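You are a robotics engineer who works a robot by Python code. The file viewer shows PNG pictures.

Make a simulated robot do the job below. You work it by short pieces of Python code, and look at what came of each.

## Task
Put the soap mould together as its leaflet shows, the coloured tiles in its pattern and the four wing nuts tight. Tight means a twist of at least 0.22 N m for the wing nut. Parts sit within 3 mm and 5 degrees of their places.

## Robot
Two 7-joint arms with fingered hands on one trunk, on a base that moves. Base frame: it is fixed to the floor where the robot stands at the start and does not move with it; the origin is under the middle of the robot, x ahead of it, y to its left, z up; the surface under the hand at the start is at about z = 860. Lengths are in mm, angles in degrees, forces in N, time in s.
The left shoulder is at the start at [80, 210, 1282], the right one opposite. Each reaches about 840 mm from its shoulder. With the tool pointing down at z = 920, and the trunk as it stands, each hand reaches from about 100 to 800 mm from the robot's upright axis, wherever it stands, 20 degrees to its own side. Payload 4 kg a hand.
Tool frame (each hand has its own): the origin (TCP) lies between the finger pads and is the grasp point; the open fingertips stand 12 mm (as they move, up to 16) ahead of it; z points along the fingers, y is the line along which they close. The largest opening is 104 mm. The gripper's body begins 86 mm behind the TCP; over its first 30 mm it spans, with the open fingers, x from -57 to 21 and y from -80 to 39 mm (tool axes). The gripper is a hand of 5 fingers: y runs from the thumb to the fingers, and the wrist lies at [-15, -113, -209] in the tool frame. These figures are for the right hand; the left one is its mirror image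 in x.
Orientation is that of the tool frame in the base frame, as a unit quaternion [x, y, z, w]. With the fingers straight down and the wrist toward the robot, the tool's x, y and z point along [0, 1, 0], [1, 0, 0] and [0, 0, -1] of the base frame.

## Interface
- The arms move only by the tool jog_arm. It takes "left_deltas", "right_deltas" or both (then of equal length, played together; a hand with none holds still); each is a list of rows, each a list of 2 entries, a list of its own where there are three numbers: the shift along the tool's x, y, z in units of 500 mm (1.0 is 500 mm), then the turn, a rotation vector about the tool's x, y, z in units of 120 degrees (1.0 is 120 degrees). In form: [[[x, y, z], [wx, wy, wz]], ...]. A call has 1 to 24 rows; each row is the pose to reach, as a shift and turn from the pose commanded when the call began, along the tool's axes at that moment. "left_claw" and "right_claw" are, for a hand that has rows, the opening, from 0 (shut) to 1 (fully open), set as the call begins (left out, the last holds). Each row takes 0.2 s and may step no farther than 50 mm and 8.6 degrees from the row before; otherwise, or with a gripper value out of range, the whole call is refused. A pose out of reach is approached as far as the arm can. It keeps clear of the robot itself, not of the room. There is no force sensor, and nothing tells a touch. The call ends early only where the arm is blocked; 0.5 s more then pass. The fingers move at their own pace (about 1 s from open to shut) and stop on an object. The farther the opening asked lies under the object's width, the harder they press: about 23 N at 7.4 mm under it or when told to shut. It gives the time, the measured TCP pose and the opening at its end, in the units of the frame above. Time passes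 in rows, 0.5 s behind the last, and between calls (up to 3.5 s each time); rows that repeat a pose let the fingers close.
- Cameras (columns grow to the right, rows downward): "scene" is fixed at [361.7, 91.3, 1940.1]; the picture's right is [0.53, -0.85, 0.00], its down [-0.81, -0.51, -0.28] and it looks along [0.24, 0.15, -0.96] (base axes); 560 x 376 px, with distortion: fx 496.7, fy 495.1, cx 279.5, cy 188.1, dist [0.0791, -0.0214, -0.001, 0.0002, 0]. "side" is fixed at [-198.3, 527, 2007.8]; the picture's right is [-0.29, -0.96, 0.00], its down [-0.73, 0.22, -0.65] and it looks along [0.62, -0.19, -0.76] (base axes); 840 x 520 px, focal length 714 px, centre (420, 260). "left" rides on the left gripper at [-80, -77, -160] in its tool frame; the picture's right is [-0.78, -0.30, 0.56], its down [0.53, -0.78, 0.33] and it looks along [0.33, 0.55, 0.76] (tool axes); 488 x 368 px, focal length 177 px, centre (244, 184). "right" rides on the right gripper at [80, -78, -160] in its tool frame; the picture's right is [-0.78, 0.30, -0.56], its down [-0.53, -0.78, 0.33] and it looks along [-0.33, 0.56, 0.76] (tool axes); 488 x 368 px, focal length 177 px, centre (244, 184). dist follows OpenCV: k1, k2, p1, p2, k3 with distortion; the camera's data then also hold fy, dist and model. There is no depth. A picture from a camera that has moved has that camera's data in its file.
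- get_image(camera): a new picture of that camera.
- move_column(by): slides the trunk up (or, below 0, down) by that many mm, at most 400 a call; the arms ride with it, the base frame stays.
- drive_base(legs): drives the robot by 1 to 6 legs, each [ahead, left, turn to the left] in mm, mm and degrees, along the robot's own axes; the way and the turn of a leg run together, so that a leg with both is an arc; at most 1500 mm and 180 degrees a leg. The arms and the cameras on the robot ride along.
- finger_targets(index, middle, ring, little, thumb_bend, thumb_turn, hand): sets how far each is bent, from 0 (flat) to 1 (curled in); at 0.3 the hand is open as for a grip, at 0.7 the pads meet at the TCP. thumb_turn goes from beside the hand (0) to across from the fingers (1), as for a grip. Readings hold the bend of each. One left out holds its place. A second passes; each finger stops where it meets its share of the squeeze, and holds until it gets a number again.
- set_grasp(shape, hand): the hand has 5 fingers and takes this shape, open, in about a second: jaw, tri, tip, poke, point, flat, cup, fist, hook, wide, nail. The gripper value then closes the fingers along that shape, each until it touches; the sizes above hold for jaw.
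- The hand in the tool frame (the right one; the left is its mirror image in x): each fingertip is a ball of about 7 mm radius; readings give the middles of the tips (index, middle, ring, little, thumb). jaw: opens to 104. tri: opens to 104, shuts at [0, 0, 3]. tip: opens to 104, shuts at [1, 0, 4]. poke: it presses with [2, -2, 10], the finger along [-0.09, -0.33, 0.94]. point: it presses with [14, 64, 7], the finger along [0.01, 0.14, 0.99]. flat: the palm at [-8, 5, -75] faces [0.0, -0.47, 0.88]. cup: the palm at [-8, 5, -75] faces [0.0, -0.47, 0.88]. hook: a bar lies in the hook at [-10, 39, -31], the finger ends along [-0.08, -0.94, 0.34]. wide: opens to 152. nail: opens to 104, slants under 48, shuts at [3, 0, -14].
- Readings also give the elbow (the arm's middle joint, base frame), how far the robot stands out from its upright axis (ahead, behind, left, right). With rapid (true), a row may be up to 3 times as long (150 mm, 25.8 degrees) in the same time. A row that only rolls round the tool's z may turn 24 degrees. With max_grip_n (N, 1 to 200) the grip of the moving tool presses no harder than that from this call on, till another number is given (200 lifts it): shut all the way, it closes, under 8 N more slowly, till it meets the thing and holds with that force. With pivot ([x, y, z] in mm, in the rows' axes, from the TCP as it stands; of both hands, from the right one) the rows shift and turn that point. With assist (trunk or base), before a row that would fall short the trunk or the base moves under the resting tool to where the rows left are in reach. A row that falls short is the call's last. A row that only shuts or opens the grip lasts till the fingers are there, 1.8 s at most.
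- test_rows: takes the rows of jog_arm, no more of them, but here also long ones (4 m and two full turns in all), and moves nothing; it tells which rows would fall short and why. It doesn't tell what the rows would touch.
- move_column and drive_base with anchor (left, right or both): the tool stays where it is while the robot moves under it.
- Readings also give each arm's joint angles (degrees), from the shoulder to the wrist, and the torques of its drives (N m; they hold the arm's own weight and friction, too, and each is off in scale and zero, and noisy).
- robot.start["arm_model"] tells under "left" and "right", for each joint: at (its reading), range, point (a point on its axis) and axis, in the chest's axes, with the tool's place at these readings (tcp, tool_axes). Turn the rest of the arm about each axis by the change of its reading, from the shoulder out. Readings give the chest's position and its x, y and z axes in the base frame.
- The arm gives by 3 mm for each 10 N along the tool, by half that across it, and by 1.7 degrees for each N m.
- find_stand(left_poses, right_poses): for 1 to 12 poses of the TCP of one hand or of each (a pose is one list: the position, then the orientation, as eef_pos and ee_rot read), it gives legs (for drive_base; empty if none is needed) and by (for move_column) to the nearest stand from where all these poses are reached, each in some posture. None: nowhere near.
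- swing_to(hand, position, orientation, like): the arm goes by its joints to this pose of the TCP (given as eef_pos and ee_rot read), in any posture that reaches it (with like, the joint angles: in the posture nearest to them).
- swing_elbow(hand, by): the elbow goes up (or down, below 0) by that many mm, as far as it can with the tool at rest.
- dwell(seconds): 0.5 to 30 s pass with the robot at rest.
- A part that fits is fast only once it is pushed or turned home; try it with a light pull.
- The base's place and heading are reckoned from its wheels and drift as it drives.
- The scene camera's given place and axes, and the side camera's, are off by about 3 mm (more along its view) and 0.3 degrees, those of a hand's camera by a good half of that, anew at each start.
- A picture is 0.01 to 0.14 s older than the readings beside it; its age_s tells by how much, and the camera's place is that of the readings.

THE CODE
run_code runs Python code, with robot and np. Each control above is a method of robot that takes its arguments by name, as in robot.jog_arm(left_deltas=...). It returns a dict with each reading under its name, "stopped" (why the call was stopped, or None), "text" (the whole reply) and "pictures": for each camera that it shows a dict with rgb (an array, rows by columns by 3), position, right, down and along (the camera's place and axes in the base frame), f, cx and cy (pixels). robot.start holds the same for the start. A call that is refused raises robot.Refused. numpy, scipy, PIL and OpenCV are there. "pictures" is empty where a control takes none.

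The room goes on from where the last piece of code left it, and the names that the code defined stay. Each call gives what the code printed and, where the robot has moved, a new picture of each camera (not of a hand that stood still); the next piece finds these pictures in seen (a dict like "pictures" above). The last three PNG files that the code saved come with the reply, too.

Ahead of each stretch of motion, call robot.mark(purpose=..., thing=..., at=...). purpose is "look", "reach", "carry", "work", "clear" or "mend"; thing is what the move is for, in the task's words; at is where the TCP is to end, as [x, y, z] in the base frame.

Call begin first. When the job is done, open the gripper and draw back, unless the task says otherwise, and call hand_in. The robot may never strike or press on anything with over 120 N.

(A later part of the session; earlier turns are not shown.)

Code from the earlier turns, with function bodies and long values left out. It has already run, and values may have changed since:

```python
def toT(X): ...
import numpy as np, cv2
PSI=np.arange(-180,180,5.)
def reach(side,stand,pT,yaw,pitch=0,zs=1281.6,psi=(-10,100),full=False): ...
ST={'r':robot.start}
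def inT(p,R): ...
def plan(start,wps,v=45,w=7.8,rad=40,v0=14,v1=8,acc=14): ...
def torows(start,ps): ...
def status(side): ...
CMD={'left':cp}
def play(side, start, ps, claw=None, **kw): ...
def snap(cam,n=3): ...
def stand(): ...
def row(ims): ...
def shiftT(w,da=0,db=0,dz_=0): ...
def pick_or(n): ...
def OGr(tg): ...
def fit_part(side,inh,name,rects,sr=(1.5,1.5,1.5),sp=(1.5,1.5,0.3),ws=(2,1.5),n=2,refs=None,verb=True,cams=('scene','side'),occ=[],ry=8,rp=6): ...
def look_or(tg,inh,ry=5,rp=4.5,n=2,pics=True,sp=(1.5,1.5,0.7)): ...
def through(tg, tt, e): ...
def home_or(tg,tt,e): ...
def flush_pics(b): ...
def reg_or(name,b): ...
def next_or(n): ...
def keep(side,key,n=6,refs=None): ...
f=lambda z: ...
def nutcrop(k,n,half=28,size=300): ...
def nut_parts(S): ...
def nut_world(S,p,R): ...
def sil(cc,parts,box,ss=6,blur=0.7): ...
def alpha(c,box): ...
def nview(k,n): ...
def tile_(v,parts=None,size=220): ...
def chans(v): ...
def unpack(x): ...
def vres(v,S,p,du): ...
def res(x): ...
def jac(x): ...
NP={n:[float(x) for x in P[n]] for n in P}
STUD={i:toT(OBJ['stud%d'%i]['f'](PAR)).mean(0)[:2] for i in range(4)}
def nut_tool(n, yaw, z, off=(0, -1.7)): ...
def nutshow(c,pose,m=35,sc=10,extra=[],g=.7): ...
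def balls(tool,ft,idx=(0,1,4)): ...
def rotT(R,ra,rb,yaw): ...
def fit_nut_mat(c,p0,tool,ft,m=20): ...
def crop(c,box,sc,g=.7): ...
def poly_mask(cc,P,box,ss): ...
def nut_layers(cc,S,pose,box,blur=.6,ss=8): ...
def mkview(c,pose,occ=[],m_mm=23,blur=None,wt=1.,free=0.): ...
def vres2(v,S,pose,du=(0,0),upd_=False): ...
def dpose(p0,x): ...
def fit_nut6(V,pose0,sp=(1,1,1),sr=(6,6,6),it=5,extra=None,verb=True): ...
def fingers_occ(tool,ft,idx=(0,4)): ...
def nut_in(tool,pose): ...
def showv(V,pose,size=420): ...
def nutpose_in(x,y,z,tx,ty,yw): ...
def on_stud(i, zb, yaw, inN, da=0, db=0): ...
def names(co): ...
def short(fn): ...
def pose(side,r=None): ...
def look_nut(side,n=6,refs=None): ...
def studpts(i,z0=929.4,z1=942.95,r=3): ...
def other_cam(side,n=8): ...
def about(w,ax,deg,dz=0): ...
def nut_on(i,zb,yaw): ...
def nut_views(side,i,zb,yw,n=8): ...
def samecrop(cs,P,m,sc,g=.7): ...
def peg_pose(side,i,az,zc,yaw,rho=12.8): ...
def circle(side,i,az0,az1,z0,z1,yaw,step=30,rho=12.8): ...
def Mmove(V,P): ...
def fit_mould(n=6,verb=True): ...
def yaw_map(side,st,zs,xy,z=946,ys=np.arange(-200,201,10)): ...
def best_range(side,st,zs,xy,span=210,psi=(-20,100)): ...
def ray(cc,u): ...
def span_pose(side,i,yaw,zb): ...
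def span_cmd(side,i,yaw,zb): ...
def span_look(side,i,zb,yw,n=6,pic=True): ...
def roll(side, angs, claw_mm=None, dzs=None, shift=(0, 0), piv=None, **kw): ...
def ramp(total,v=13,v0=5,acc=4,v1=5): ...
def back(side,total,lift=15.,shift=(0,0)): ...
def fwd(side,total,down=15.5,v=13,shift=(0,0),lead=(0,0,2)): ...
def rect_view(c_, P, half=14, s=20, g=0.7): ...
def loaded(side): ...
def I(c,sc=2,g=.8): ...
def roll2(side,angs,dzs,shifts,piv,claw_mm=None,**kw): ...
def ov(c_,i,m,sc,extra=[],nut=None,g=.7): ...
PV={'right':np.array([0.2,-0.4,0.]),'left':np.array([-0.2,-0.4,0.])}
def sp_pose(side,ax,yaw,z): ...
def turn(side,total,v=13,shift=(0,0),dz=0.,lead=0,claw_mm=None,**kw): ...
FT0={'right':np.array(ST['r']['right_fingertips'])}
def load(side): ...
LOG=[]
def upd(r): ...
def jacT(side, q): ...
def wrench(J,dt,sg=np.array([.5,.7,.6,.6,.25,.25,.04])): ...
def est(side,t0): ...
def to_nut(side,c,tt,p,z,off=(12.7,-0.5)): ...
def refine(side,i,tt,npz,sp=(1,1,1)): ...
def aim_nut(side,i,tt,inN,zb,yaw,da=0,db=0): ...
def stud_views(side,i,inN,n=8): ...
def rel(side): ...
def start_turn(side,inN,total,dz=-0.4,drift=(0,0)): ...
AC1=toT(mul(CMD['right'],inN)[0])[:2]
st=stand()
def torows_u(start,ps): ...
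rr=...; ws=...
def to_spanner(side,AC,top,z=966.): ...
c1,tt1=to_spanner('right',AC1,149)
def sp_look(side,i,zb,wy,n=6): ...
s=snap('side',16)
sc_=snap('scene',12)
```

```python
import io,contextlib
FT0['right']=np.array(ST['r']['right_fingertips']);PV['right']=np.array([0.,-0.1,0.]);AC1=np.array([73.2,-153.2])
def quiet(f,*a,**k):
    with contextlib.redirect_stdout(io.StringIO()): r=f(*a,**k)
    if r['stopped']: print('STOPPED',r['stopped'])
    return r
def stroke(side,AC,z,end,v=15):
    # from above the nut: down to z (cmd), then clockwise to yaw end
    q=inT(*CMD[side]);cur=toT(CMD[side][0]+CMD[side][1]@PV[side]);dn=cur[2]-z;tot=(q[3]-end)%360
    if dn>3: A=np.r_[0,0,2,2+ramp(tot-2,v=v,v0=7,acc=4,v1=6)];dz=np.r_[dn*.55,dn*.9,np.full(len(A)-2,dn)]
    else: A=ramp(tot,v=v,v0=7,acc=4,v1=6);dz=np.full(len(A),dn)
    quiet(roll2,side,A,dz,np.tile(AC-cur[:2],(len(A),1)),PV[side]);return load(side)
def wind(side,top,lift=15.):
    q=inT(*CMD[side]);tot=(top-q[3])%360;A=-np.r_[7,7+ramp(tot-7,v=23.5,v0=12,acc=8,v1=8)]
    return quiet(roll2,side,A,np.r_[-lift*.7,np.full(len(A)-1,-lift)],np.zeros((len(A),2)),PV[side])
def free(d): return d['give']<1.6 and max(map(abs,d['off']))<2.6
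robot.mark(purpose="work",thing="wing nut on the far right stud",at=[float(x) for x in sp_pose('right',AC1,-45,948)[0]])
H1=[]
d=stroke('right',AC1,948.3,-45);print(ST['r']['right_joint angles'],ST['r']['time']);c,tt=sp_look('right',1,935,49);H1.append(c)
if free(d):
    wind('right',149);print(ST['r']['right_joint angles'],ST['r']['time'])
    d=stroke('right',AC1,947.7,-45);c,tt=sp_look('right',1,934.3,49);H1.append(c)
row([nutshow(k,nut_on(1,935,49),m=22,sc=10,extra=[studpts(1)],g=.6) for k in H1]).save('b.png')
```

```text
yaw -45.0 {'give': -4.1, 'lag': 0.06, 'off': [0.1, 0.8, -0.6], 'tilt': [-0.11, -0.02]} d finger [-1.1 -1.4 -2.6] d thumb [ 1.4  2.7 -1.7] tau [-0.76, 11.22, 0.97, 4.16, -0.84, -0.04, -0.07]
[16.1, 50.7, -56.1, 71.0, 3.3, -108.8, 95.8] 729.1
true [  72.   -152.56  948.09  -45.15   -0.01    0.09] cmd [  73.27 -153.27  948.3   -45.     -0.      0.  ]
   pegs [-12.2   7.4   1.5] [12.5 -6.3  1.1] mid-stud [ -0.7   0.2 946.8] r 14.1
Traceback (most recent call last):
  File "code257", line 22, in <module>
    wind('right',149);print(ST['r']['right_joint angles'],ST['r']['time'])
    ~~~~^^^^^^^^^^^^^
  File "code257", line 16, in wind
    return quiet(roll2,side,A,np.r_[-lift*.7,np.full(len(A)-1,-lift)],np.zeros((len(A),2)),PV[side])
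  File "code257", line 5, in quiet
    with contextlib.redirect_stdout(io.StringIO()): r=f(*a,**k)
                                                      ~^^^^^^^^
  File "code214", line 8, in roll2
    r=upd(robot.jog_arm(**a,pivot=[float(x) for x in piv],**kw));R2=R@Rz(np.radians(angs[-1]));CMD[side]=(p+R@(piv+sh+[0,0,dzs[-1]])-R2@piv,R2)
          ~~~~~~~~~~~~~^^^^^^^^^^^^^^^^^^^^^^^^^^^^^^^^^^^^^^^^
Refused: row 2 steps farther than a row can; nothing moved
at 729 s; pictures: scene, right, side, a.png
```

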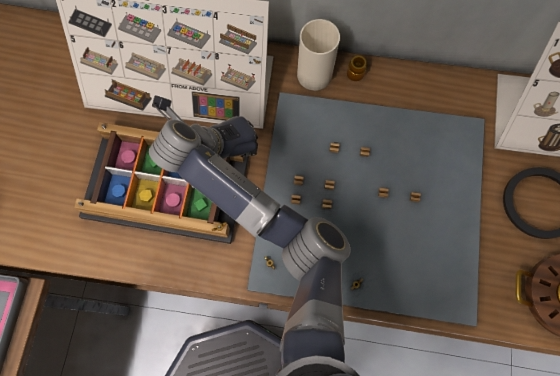

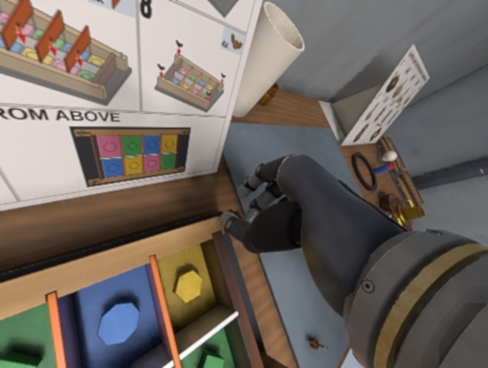

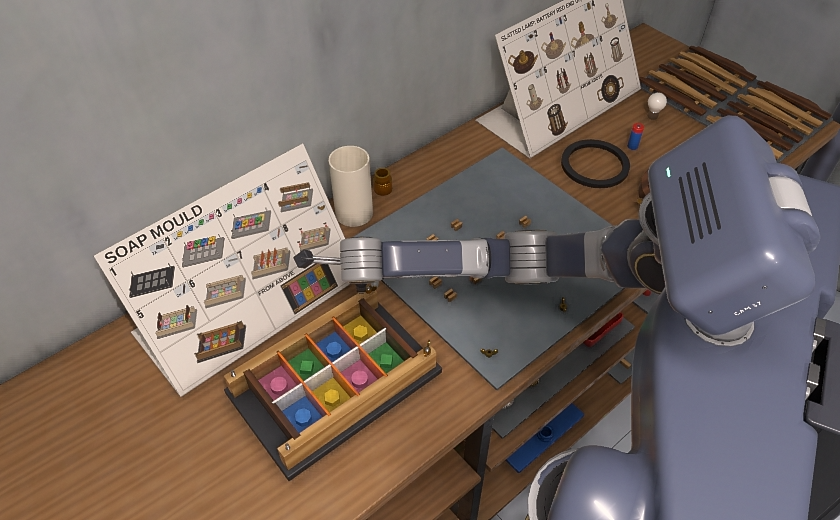

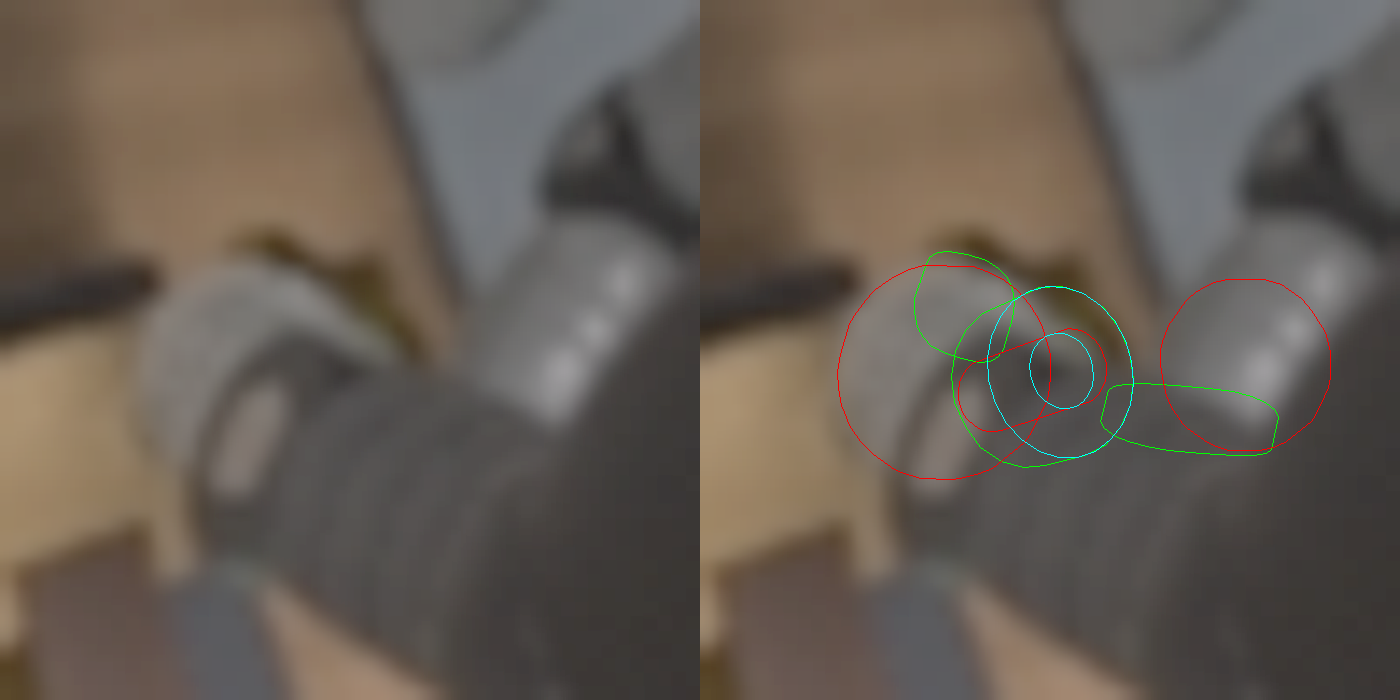

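```python
def wind(side,top,lift=15.):
    q=inT(*CMD[side]);tot=(top-q[3])%360;A=-np.r_[7,7+ramp(tot-7,v=23,v0=12,acc=8,v1=8)]
    r=quiet(roll2,side,A,np.full(len(A),-lift),np.zeros((len(A),2)),PV[side]);FT0[side]=np.array(r[side+'_fingertips']);print('   wound',FT0[side][1],FT0[side][4],r[side+'_joint angles'],r['time']);return r
G1=[]
for k,z in enumerate((947.5,946.8,946.1)):
    wind('right',148);G1.append((look_nut('right')[0],snap('scene',10)))
    d=stroke('right',AC1,z,-45);c,tt=sp_look('right',1,934,42);H1.append(c)
    if not free(d): break
row([nutshow(k,nut_on(1,935,42),m=20,sc=8,extra=[studpts(1)],g=.6) for k in H1[-3:]]).save('b.png')
row([nutshow(k[0],nut_on(1,935,42),m=20,sc=8,extra=[studpts(1)],g=.6) for k in G1]).save('c.png')
```

```text
wound [-10.8   9.3   3.3] [ 4.8 -1.9  1.6] [18.0, 74.2, -63.4, 22.5, 91.4, -104.2, -119.4] 732.4
true [  72.7  -152.03  964.6   148.08   -0.1     0.13] cmd [  73.12 -153.15  963.3   148.     -0.      0.  ]
   yaw -45.0 {'give': -1.0, 'lag': -0.26, 'off': [-0.6, -1.4, 3.5], 'tilt': [0.11, 0.02]} d finger [-1.1 -1.2  0.2] d thumb [ 0.3 -0.2 -1.7] tau [-1.38, 9.07, 0.81, 2.56, -0.16, 0.75, 0.08]
true [  75.03 -153.52  950.77  -45.08    0.07    0.05] cmd [  73.27 -153.27  947.5   -45.     -0.      0.  ]
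   pegs [-11.9   8.1   3.5] [ 5.1 -2.1 -0.1] mid-stud [  1.6  -5.  949.1] r 10.1
at 736 s; pictures: scene, right, side, a.png, b.png, c.png
```

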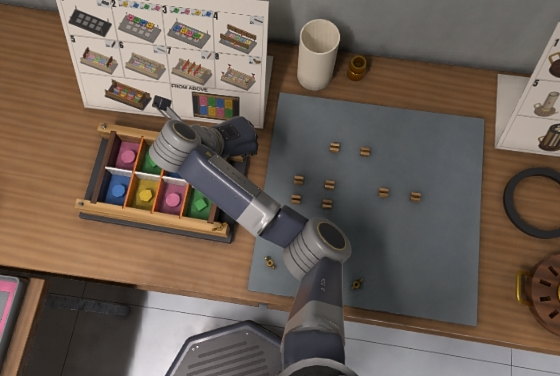

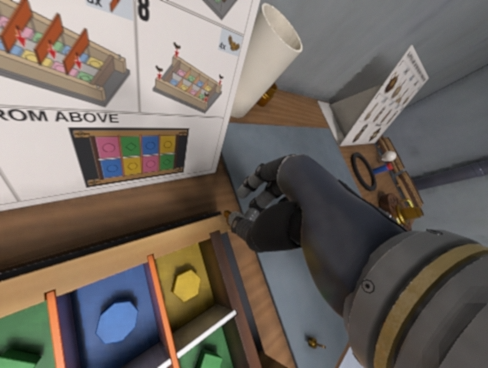

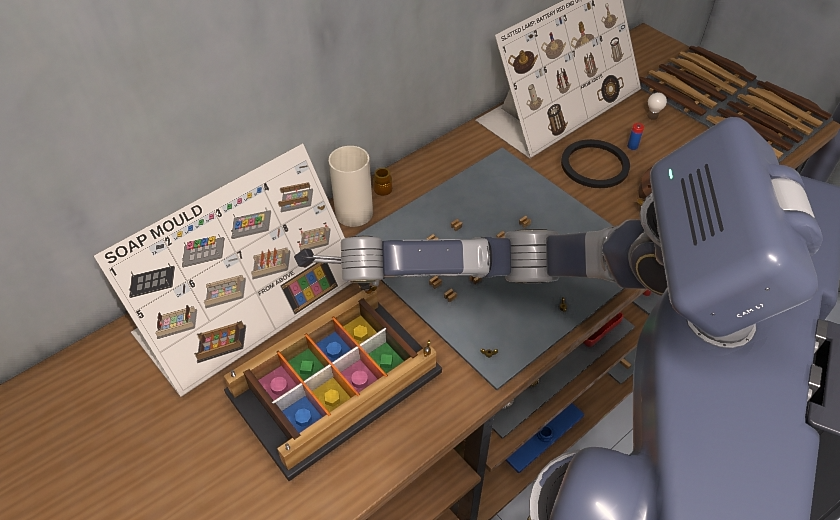

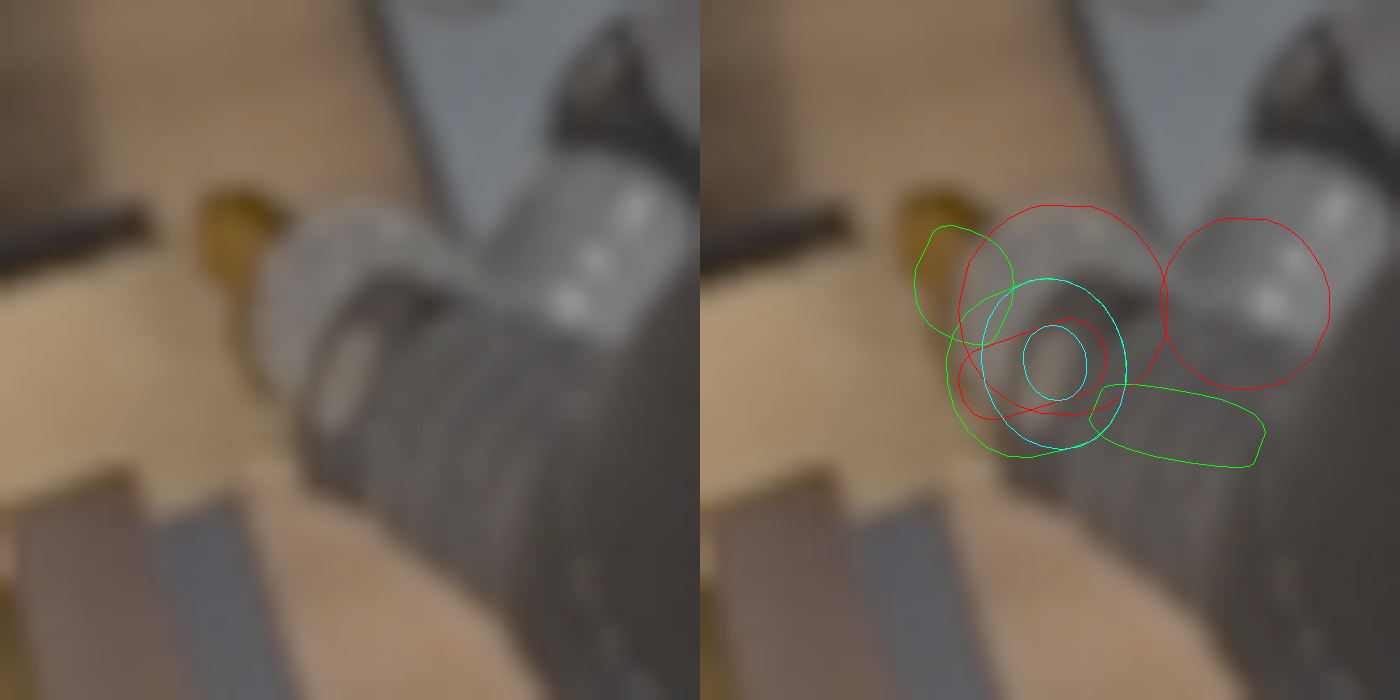

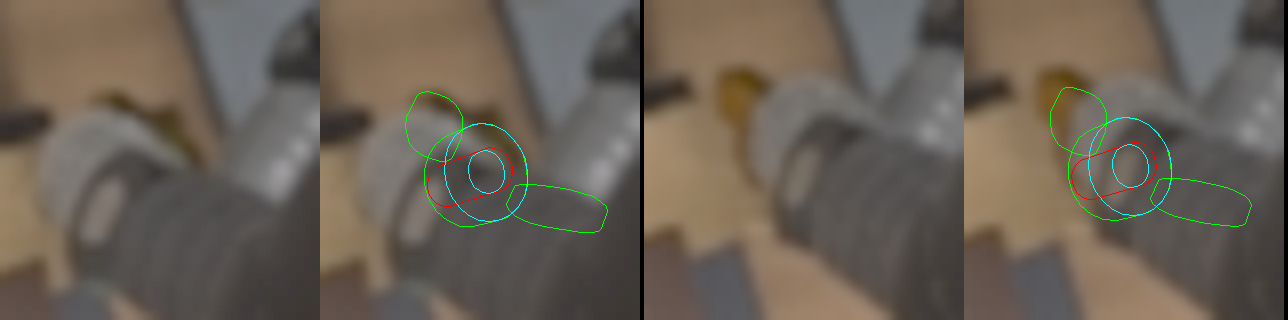

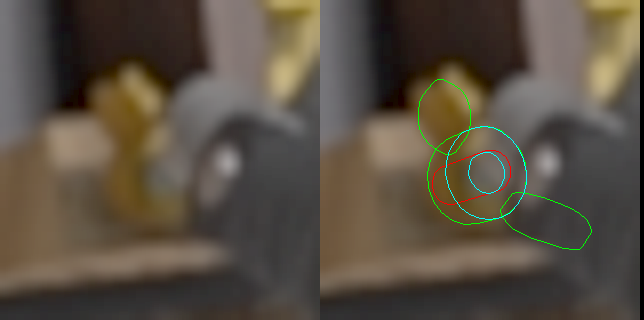

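```python
for L in LOG[-9:]: print(L['time'],L['right_shape'],L['right_bend'],L['right_fingertips'][0],L['right_fingertips'][1],L['right_fingertips'][4],L['right_grip_width'])
print()
for L in LOG[:16]: print(L['time'],L['right_shape'],L['right_bend'],L['right_fingertips'][1],L['right_fingertips'][4],L['right_grip_width'])
s,sc_=fit_mould(10)[::-1];print(STUD[1])
```

```text
713.3 tip [0.69, 1.0, 1.0, 1.0, 0.68, 1.0] [2.2, 5.1, 3.8] [-9.1, -2.1, -59.1] [0.8, -7.7, 1.5] 0.2
716.9 tip [0.69, 1.0, 1.0, 1.0, 0.68, 1.0] [2.2, 5.1, 3.8] [-9.1, -2.1, -59.1] [0.8, -7.7, 1.5] 0.0
719.9 tip [0.63, 0.93, 0.95, 0.96, 0.63, 1.0] [0.3, 15.9, 4.5] [-7.8, -3.4, -46.7] [-0.5, -16.5, 3.3] 18.5
720.8 tri [0.31, 0.35, 0.95, 0.96, 0.33, 0.97] [7.6, 57.4, 2.4] [-9.8, 53.0, 3.6] [0.7, -58.1, 1.5] 95.5
723.4 tri [0.32, 0.6, 0.95, 0.96, 0.52, 1.0] [8.2, 55.1, 4.6] [-9.1, 20.5, 4.4] [-0.3, -28.1, 3.4] 53.7
724.8 fingers [0.44, 0.68, 0.95, 0.96, 0.7, 0.96] [7.2, 39.5, 5.7] [-11.1, 8.8, 4.1] [11.1, -9.0, 2.8] 34.8
729.1 fingers [0.5, 0.7, 0.95, 0.96, 0.65, 0.95] [6.0, 32.8, 3.8] [-12.2, 7.4, 1.5] [12.5, -6.3, 1.1] 25.3
732.4 fingers [0.5, 0.69, 0.95, 0.96, 0.73, 1.0] [6.0, 32.8, 3.8] [-10.8, 9.3, 3.3] [4.8, -1.9, 1.6] 20.6
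736.4 fingers [0.5, 0.7, 0.95, 0.96, 0.75, 1.0] [6.0, 32.8, 3.8] [-11.9, 8.1, 3.5] [5.1, -2.1, -0.1] 20.5

682.5 fingers [0.45, 0.64, 0.95, 0.96, 0.65, 0.94] [-11.0, 15.9, 3.9] [14.0, -14.7, 3.3] 39.7
683.8 fingers [0.45, 0.64, 0.95, 0.96, 0.65, 0.94] [-11.0, 15.9, 3.9] [12.7, -15.4, 3.4] 40.0
684.7 fingers [0.45, 0.71, 0.95, 0.96, 0.72, 0.96] [-11.0, 5.7, 1.6] [9.4, -5.2, 1.9] 30.2
685.8 fingers [0.45, 0.71, 0.95, 0.96, 0.72, 0.97] [-11.0, 5.7, 1.6] [9.4, -5.2, 1.9] 30.2
687.1 fingers [0.45, 0.71, 0.95, 0.96, 0.73, 0.97] [-11.0, 5.7, 1.6] [9.4, -5.2, 1.9] 30.2
688.6 fingers [0.45, 0.7, 0.95, 0.96, 0.72, 0.95] [-10.6, 6.5, 4.4] [12.2, -7.6, 2.4] 33.0
689.5 fingers [0.45, 0.7, 0.95, 0.96, 0.69, 0.98] [-12.8, 8.3, 3.4] [8.1, -8.6, 2.6] 33.4
690.4 fingers [0.45, 0.68, 0.95, 0.96, 0.69, 0.97] [-8.7, 10.2, 4.7] [8.8, -9.4, 3.3] 34.4
691.2 fingers [0.45, 0.67, 0.95, 0.96, 0.69, 0.98] [-11.1, 9.6, 4.2] [6.5, -11.8, 4.0] 36.0
692.0 fingers [0.45, 0.65, 0.95, 0.96, 0.69, 1.0] [-12.8, 12.8, 3.8] [4.9, -11.3, 4.2] 35.2
693.0 fingers [0.45, 0.61, 0.95, 0.96, 0.6, 0.95] [-11.5, 19.4, 3.9] [11.3, -21.5, 3.0] 46.3
694.5 fingers [0.45, 0.61, 0.95, 0.96, 0.6, 0.95] [-11.5, 19.4, 3.9] [9.8, -20.7, 3.0] 46.2
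696.1 fingers [0.45, 0.61, 0.95, 0.96, 0.6, 0.95] [-11.5, 19.4, 3.9] [9.8, -20.7, 3.0] 46.2
700.7 tip [0.63, 0.93, 0.95, 0.96, 0.64, 1.0] [-8.4, -4.2, -47.1] [0.1, -15.7, 2.9] 14.5
702.2 tip [0.63, 0.93, 0.95, 0.96, 0.64, 1.0] [-8.4, -4.2, -47.1] [0.1, -15.7, 2.9] 14.5
703.3 tip [0.7, 0.94, 0.96, 0.97, 0.68, 1.0] [-8.5, -3.2, -49.7] [-0.8, -8.5, 2.3] 0.3
mould [-3.35 -2.4  -1.35] change [-0.   -0.02  0.  ]
[  73.19 -153.08]
at 736 s; pictures: none, as the robot has not moved
```

```python
def refresh(side,m=0.69,b=0.70,t=0.91,force=False):
    ft=np.array(ST['r'][side+'_fingertips'])
    if force or np.abs(ft[1]-[-11.2,8,3.5]).max()>2.2 or np.abs(ft[4]-[11.5,-7.5,2.5]).max()>2.2:
        r=upd(robot.finger_targets(middle=m,thumb_bend=b,thumb_turn=t,hand=side));ft=np.array(r[side+'_fingertips']);print('   refreshed',ft[1],ft[4],r[side+'_bend'])
    FT0[side]=ft;return np.abs(ft[1]-[-11.2,8,3.5]).max()<2.8 and np.abs(ft[4]-[11.5,-7.5,2.5]).max()<2.8
wind('right',146,lift=17);ok=refresh('right');print(ok)
c,tt=sp_look('right',1,934.3,36);G1.append((c,snap('scene',16)))
row([ov(G1[k][1],1,14,16,nut=nut_on(1,934.5,y)) for k,y in ((0,42),(1,36))]).save('b.png')
```

```text
wound [-10.4   8.3   3.7] [14.  -3.1  0.7] [18.9, 73.8, -63.3, 23.7, 91.9, -103.3, -117.5] 739.2
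   refreshed [-10.4   8.3   3.7] [ 10.7 -10.1   4.1] [0.5, 0.69, 0.95, 0.96, 0.71, 0.95]
True
true [  73.   -152.52  965.53  146.13   -0.11    0.17] cmd [  73.12 -153.14  964.5   146.     -0.      0.  ]
   pegs [-10.4   8.3   3.7] [ 10.7 -10.1   4.1] mid-stud [  0.5  -0.1 961.6] r 14.0
at 740 s; pictures: scene, right, side, a.png, b.png
```

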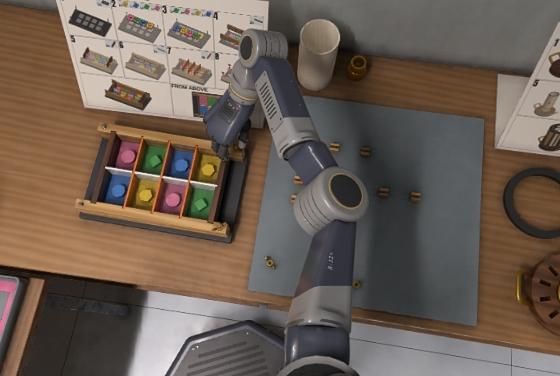

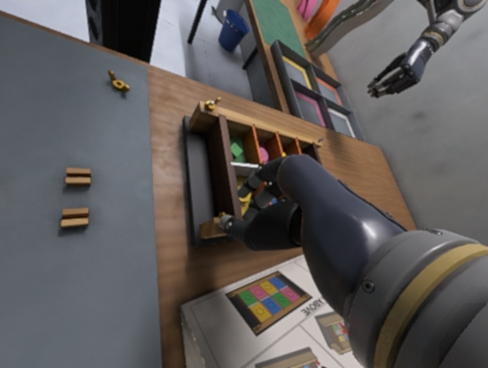

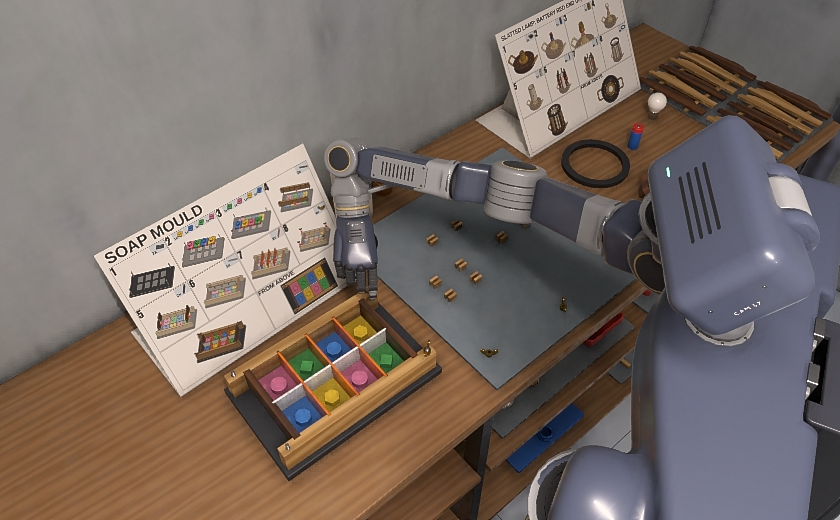

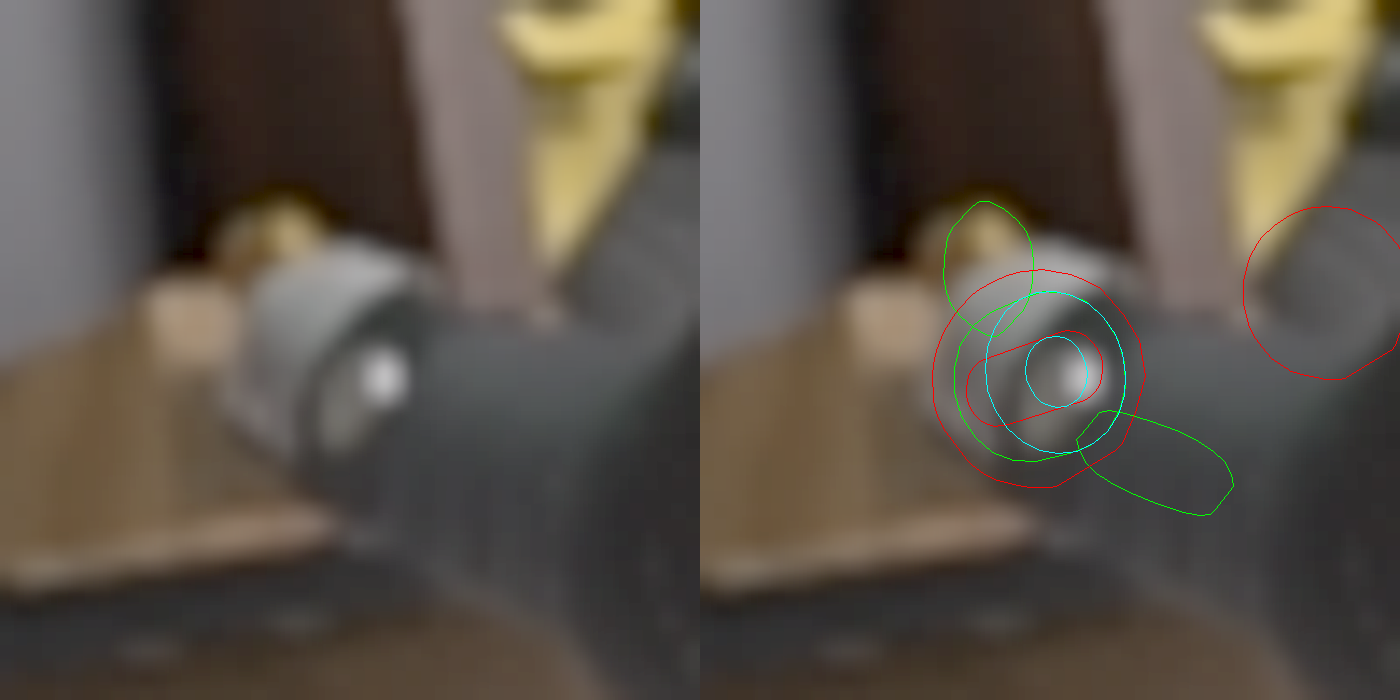

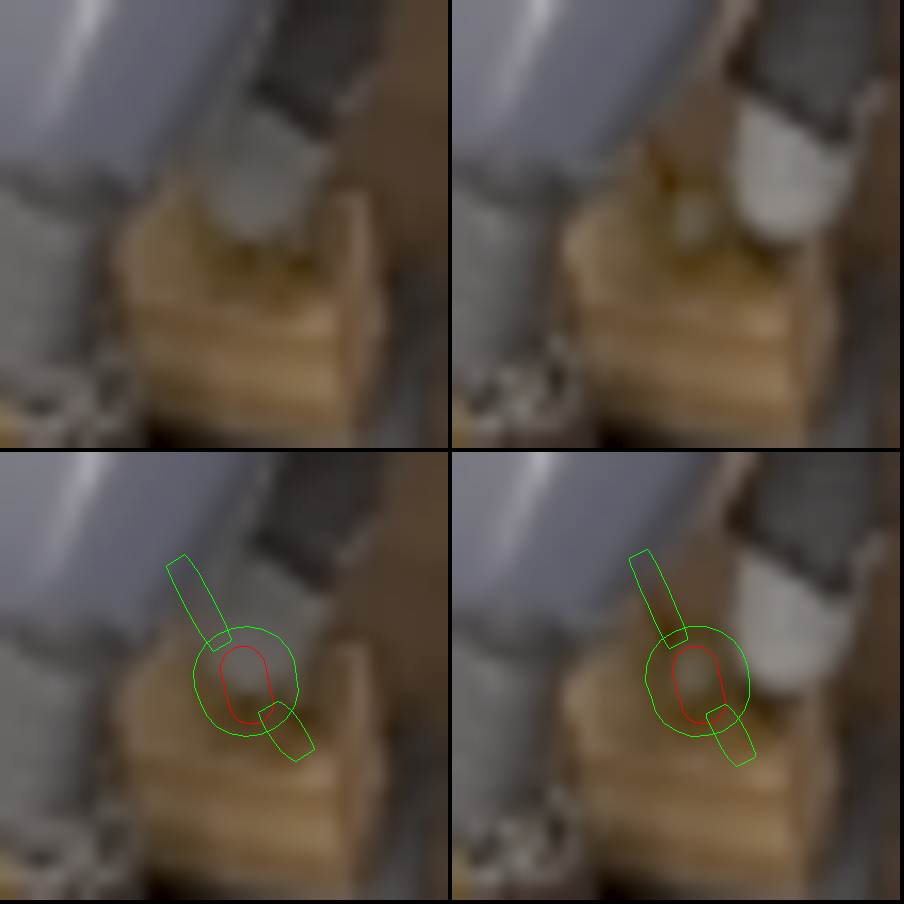

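```python
def pegs(side):
    ft=np.array(ST['r'][side+'_fingertips']);return ft[1],ft[4]
def free(d,side='right'):
    m,t=pegs(side);return (m[1]-t[1])<20.5 and max(map(abs,d['off']))<2.6
H1=[];NS1=2
for k,z in enumerate((947.0,946.4,945.8)):
    if k:
        wind('right',146,lift=15.5)
        if not refresh('right'): print('fingers off');break
        G1.append((look_nut('right')[0],snap('scene',10)))
    d=stroke('right',AC1,z,-45,v=14);NS1+=1;c,tt=sp_look('right',1,934,45);H1.append(c)
    if not free(d): break
print(NS1)
row([nutshow(k,nut_on(1,934,45),m=20,sc=8,extra=[studpts(1)],g=.6) for k in H1[-3:]]).save('b.png')
row([nutshow(k[0],nut_on(1,934,45),m=20,sc=8,extra=[studpts(1)],g=.6) for k in G1[-3:]]).save('c.png')
```

```text
yaw -45.0 {'give': -5.6, 'lag': -0.1, 'off': [0.4, -1.2, -1.1], 'tilt': [0.09, 0.13]} d finger [-0.8 -3.1 -0.3] d thumb [ 1.6  2.5 -1.3] tau [-1.14, 10.26, 0.84, 4.55, -0.54, 0.3, -0.06]
true [  72.04 -153.12  946.62  -45.24   -0.      0.2 ] cmd [  73.27 -153.27  947.    -45.     -0.      0.  ]
   pegs [-11.2   5.2   3.4] [12.3 -7.6  2.8] mid-stud [ -1.6   1.2 943.5] r 13.4
   wound [-10.6   8.4   3.8] [11.  -9.8  2.1] [19.1, 74.2, -66.2, 23.5, 94.9, -102.8, -117.7] 746.8
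   refreshed [-10.6   8.4   3.8] [11.  -9.8  2.1] [0.5, 0.69, 0.95, 0.96, 0.7, 0.95]
true [  73.45 -152.35  963.22  146.     -0.33    0.33] cmd [  73.12 -153.14  962.5   146.     -0.      0.  ]
   yaw -45.0 {'give': 2.0, 'lag': 0.06, 'off': [-0.0, 0.3, 1.0], 'tilt': [0.18, 0.27]} d finger [-0.4  1.9  1.8] d thumb [-0.5 -0.1  1.8] tau [-0.69, 10.63, 0.89, 3.4, -0.64, -0.11, -0.1]
true [  71.66 -152.25  947.7   -45.13    0.25    0.22] cmd [  73.27 -153.27  946.4   -45.     -0.      0.  ]
   pegs [-11.   10.3   5.6] [10.5 -9.9  3.9] mid-stud [ -1.5   0.5 943. ] r 14.8
   wound [-10.8   7.8   4.2] [11.1 -9.9  2.7] [18.8, 73.9, -64.1, 23.2, 92.6, -103.1, -118.1] 754.7
   refreshed [-10.8   7.8   4.2] [11.1 -9.9  2.7] [0.5, 0.69, 0.95, 0.96, 0.69, 0.96]
true [  74.2  -152.32  963.06  146.12   -0.08    0.22] cmd [  73.12 -153.14  961.9   146.     -0.      0.  ]
   yaw -45.0 {'give': -10.0, 'lag': 0.15, 'off': [0.3, 2.0, -1.2], 'tilt': [0.0, 0.0]} d finger [ 0.4 -3.8 -3.5] d thumb [ 1.3  6.2 -2.3] tau [-0.64, 11.94, 1.57, 4.19, -1.08, 0.35, 0.01]
true [  71.6  -151.71  945.69  -45.08    0.03    0.14] cmd [  73.27 -153.27  945.8   -45.     -0.      0.  ]
   pegs [-10.4   4.    0.7] [12.4 -3.7  0.4] mid-stud [ -0.8   2.  945.1] r 12.0
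5
at 760 s; pictures: scene, right, side, a.png, b.png, c.png
```

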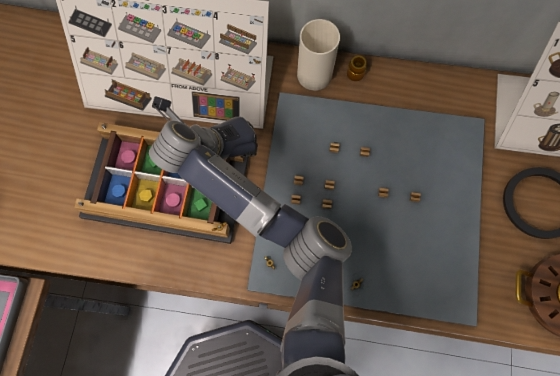

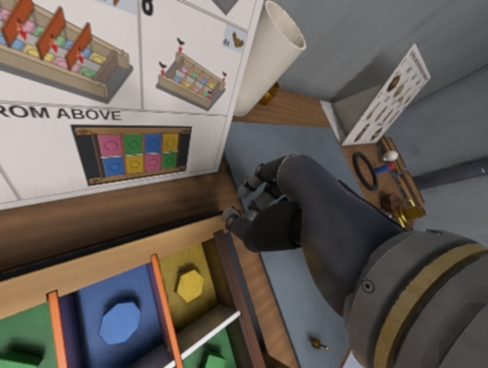

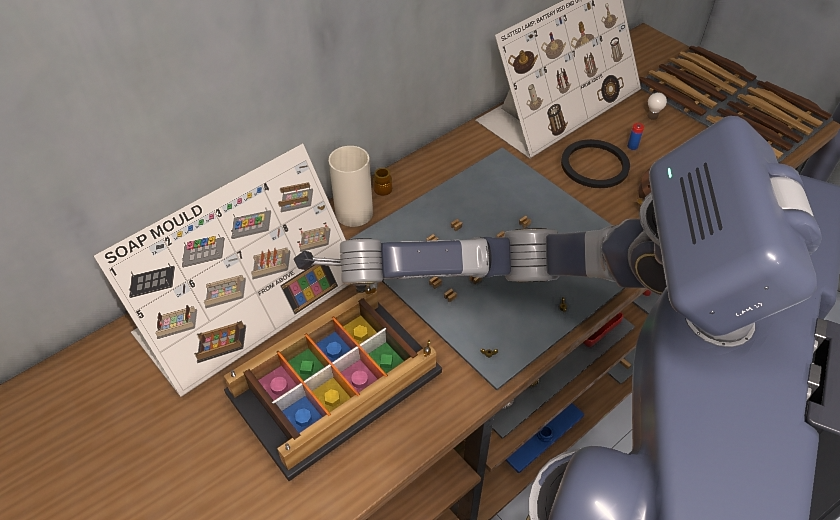

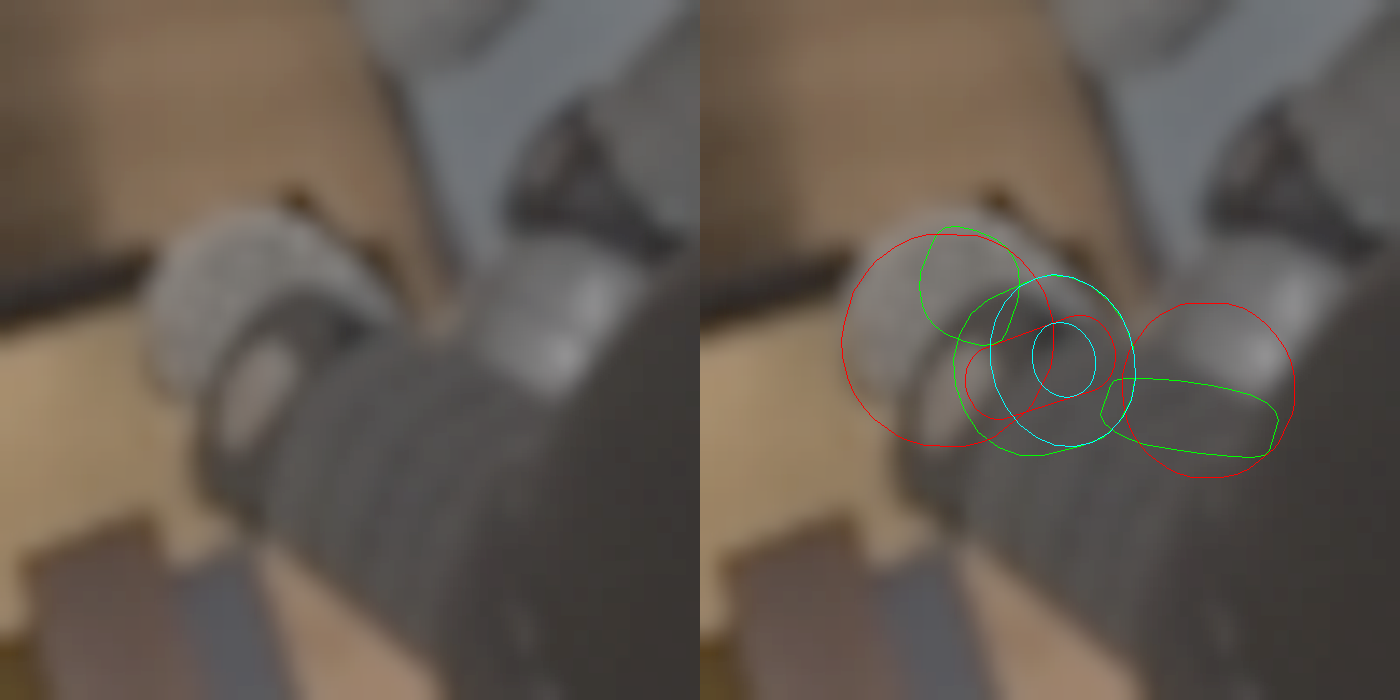

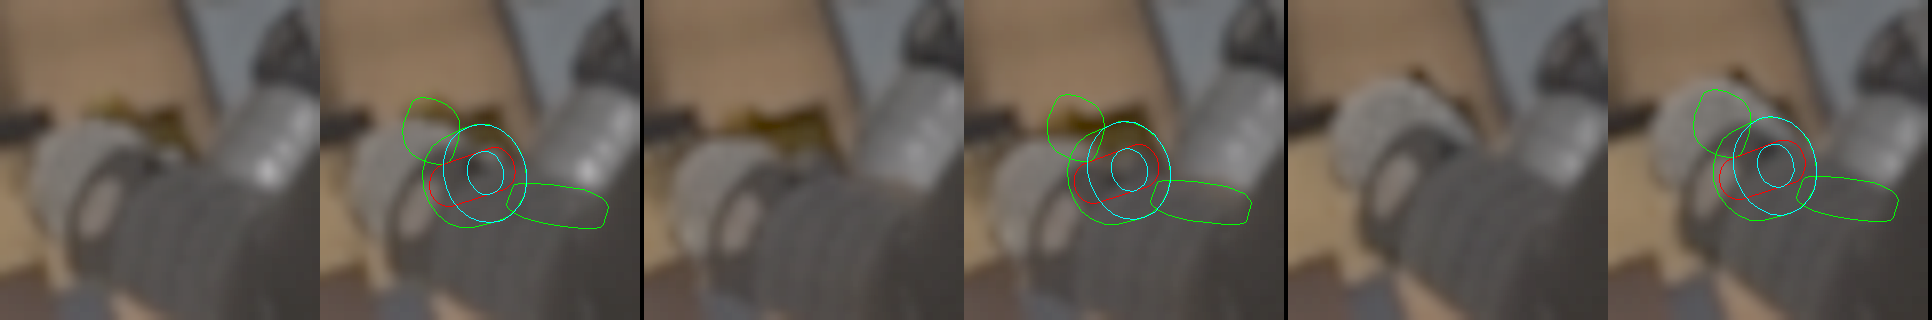

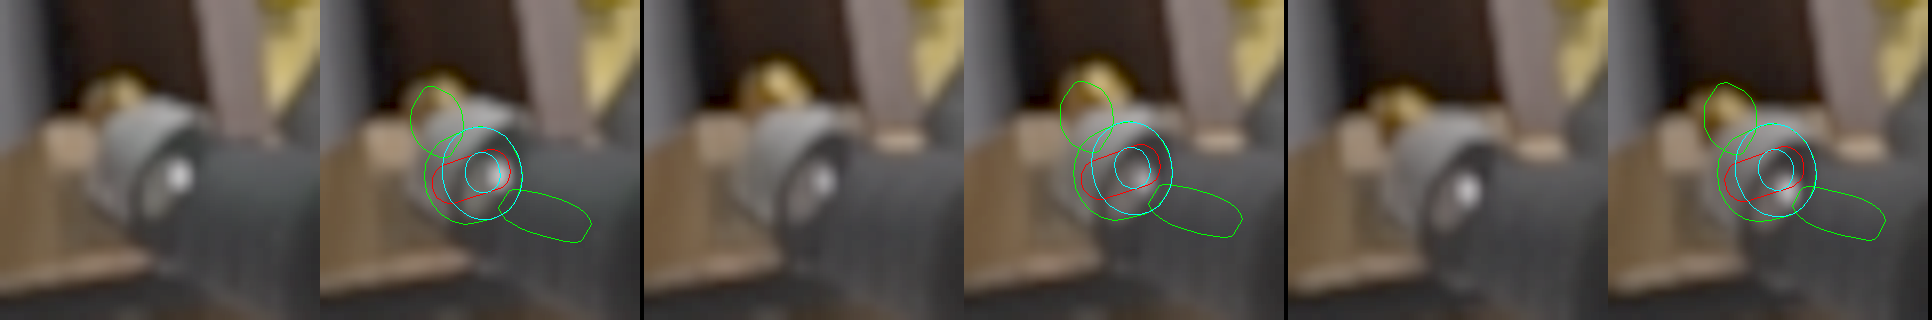

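```python
wind('right',65,lift=19)
s=snap('side',24);sc_=snap('scene',16);c,tt=look_nut('right')
row([ov(s,1,14,16,nut=nut_on(1,z,30)) for z in (929.4,932.5,935.5)]+[ov(sc_,1,14,16,nut=nut_on(1,932.5,30))]).save('b.png')
nutshow(c,nut_on(1,932.5,30),m=25,sc=14,extra=[studpts(1)],g=.6).save('a.png')
```

```text
wound [-11.5   8.2   4.3] [ 12.  -10.4   3.5] [48.9, 55.8, -69.3, 79.5, 65.6, -65.8, -22.4] 762.9
true [  72.49 -153.21  965.12   64.92    0.05    0.41] cmd [  73.24 -153.11  964.8    65.     -0.      0.  ]
at 763 s; pictures: scene, right, side, b.png, a.png
```

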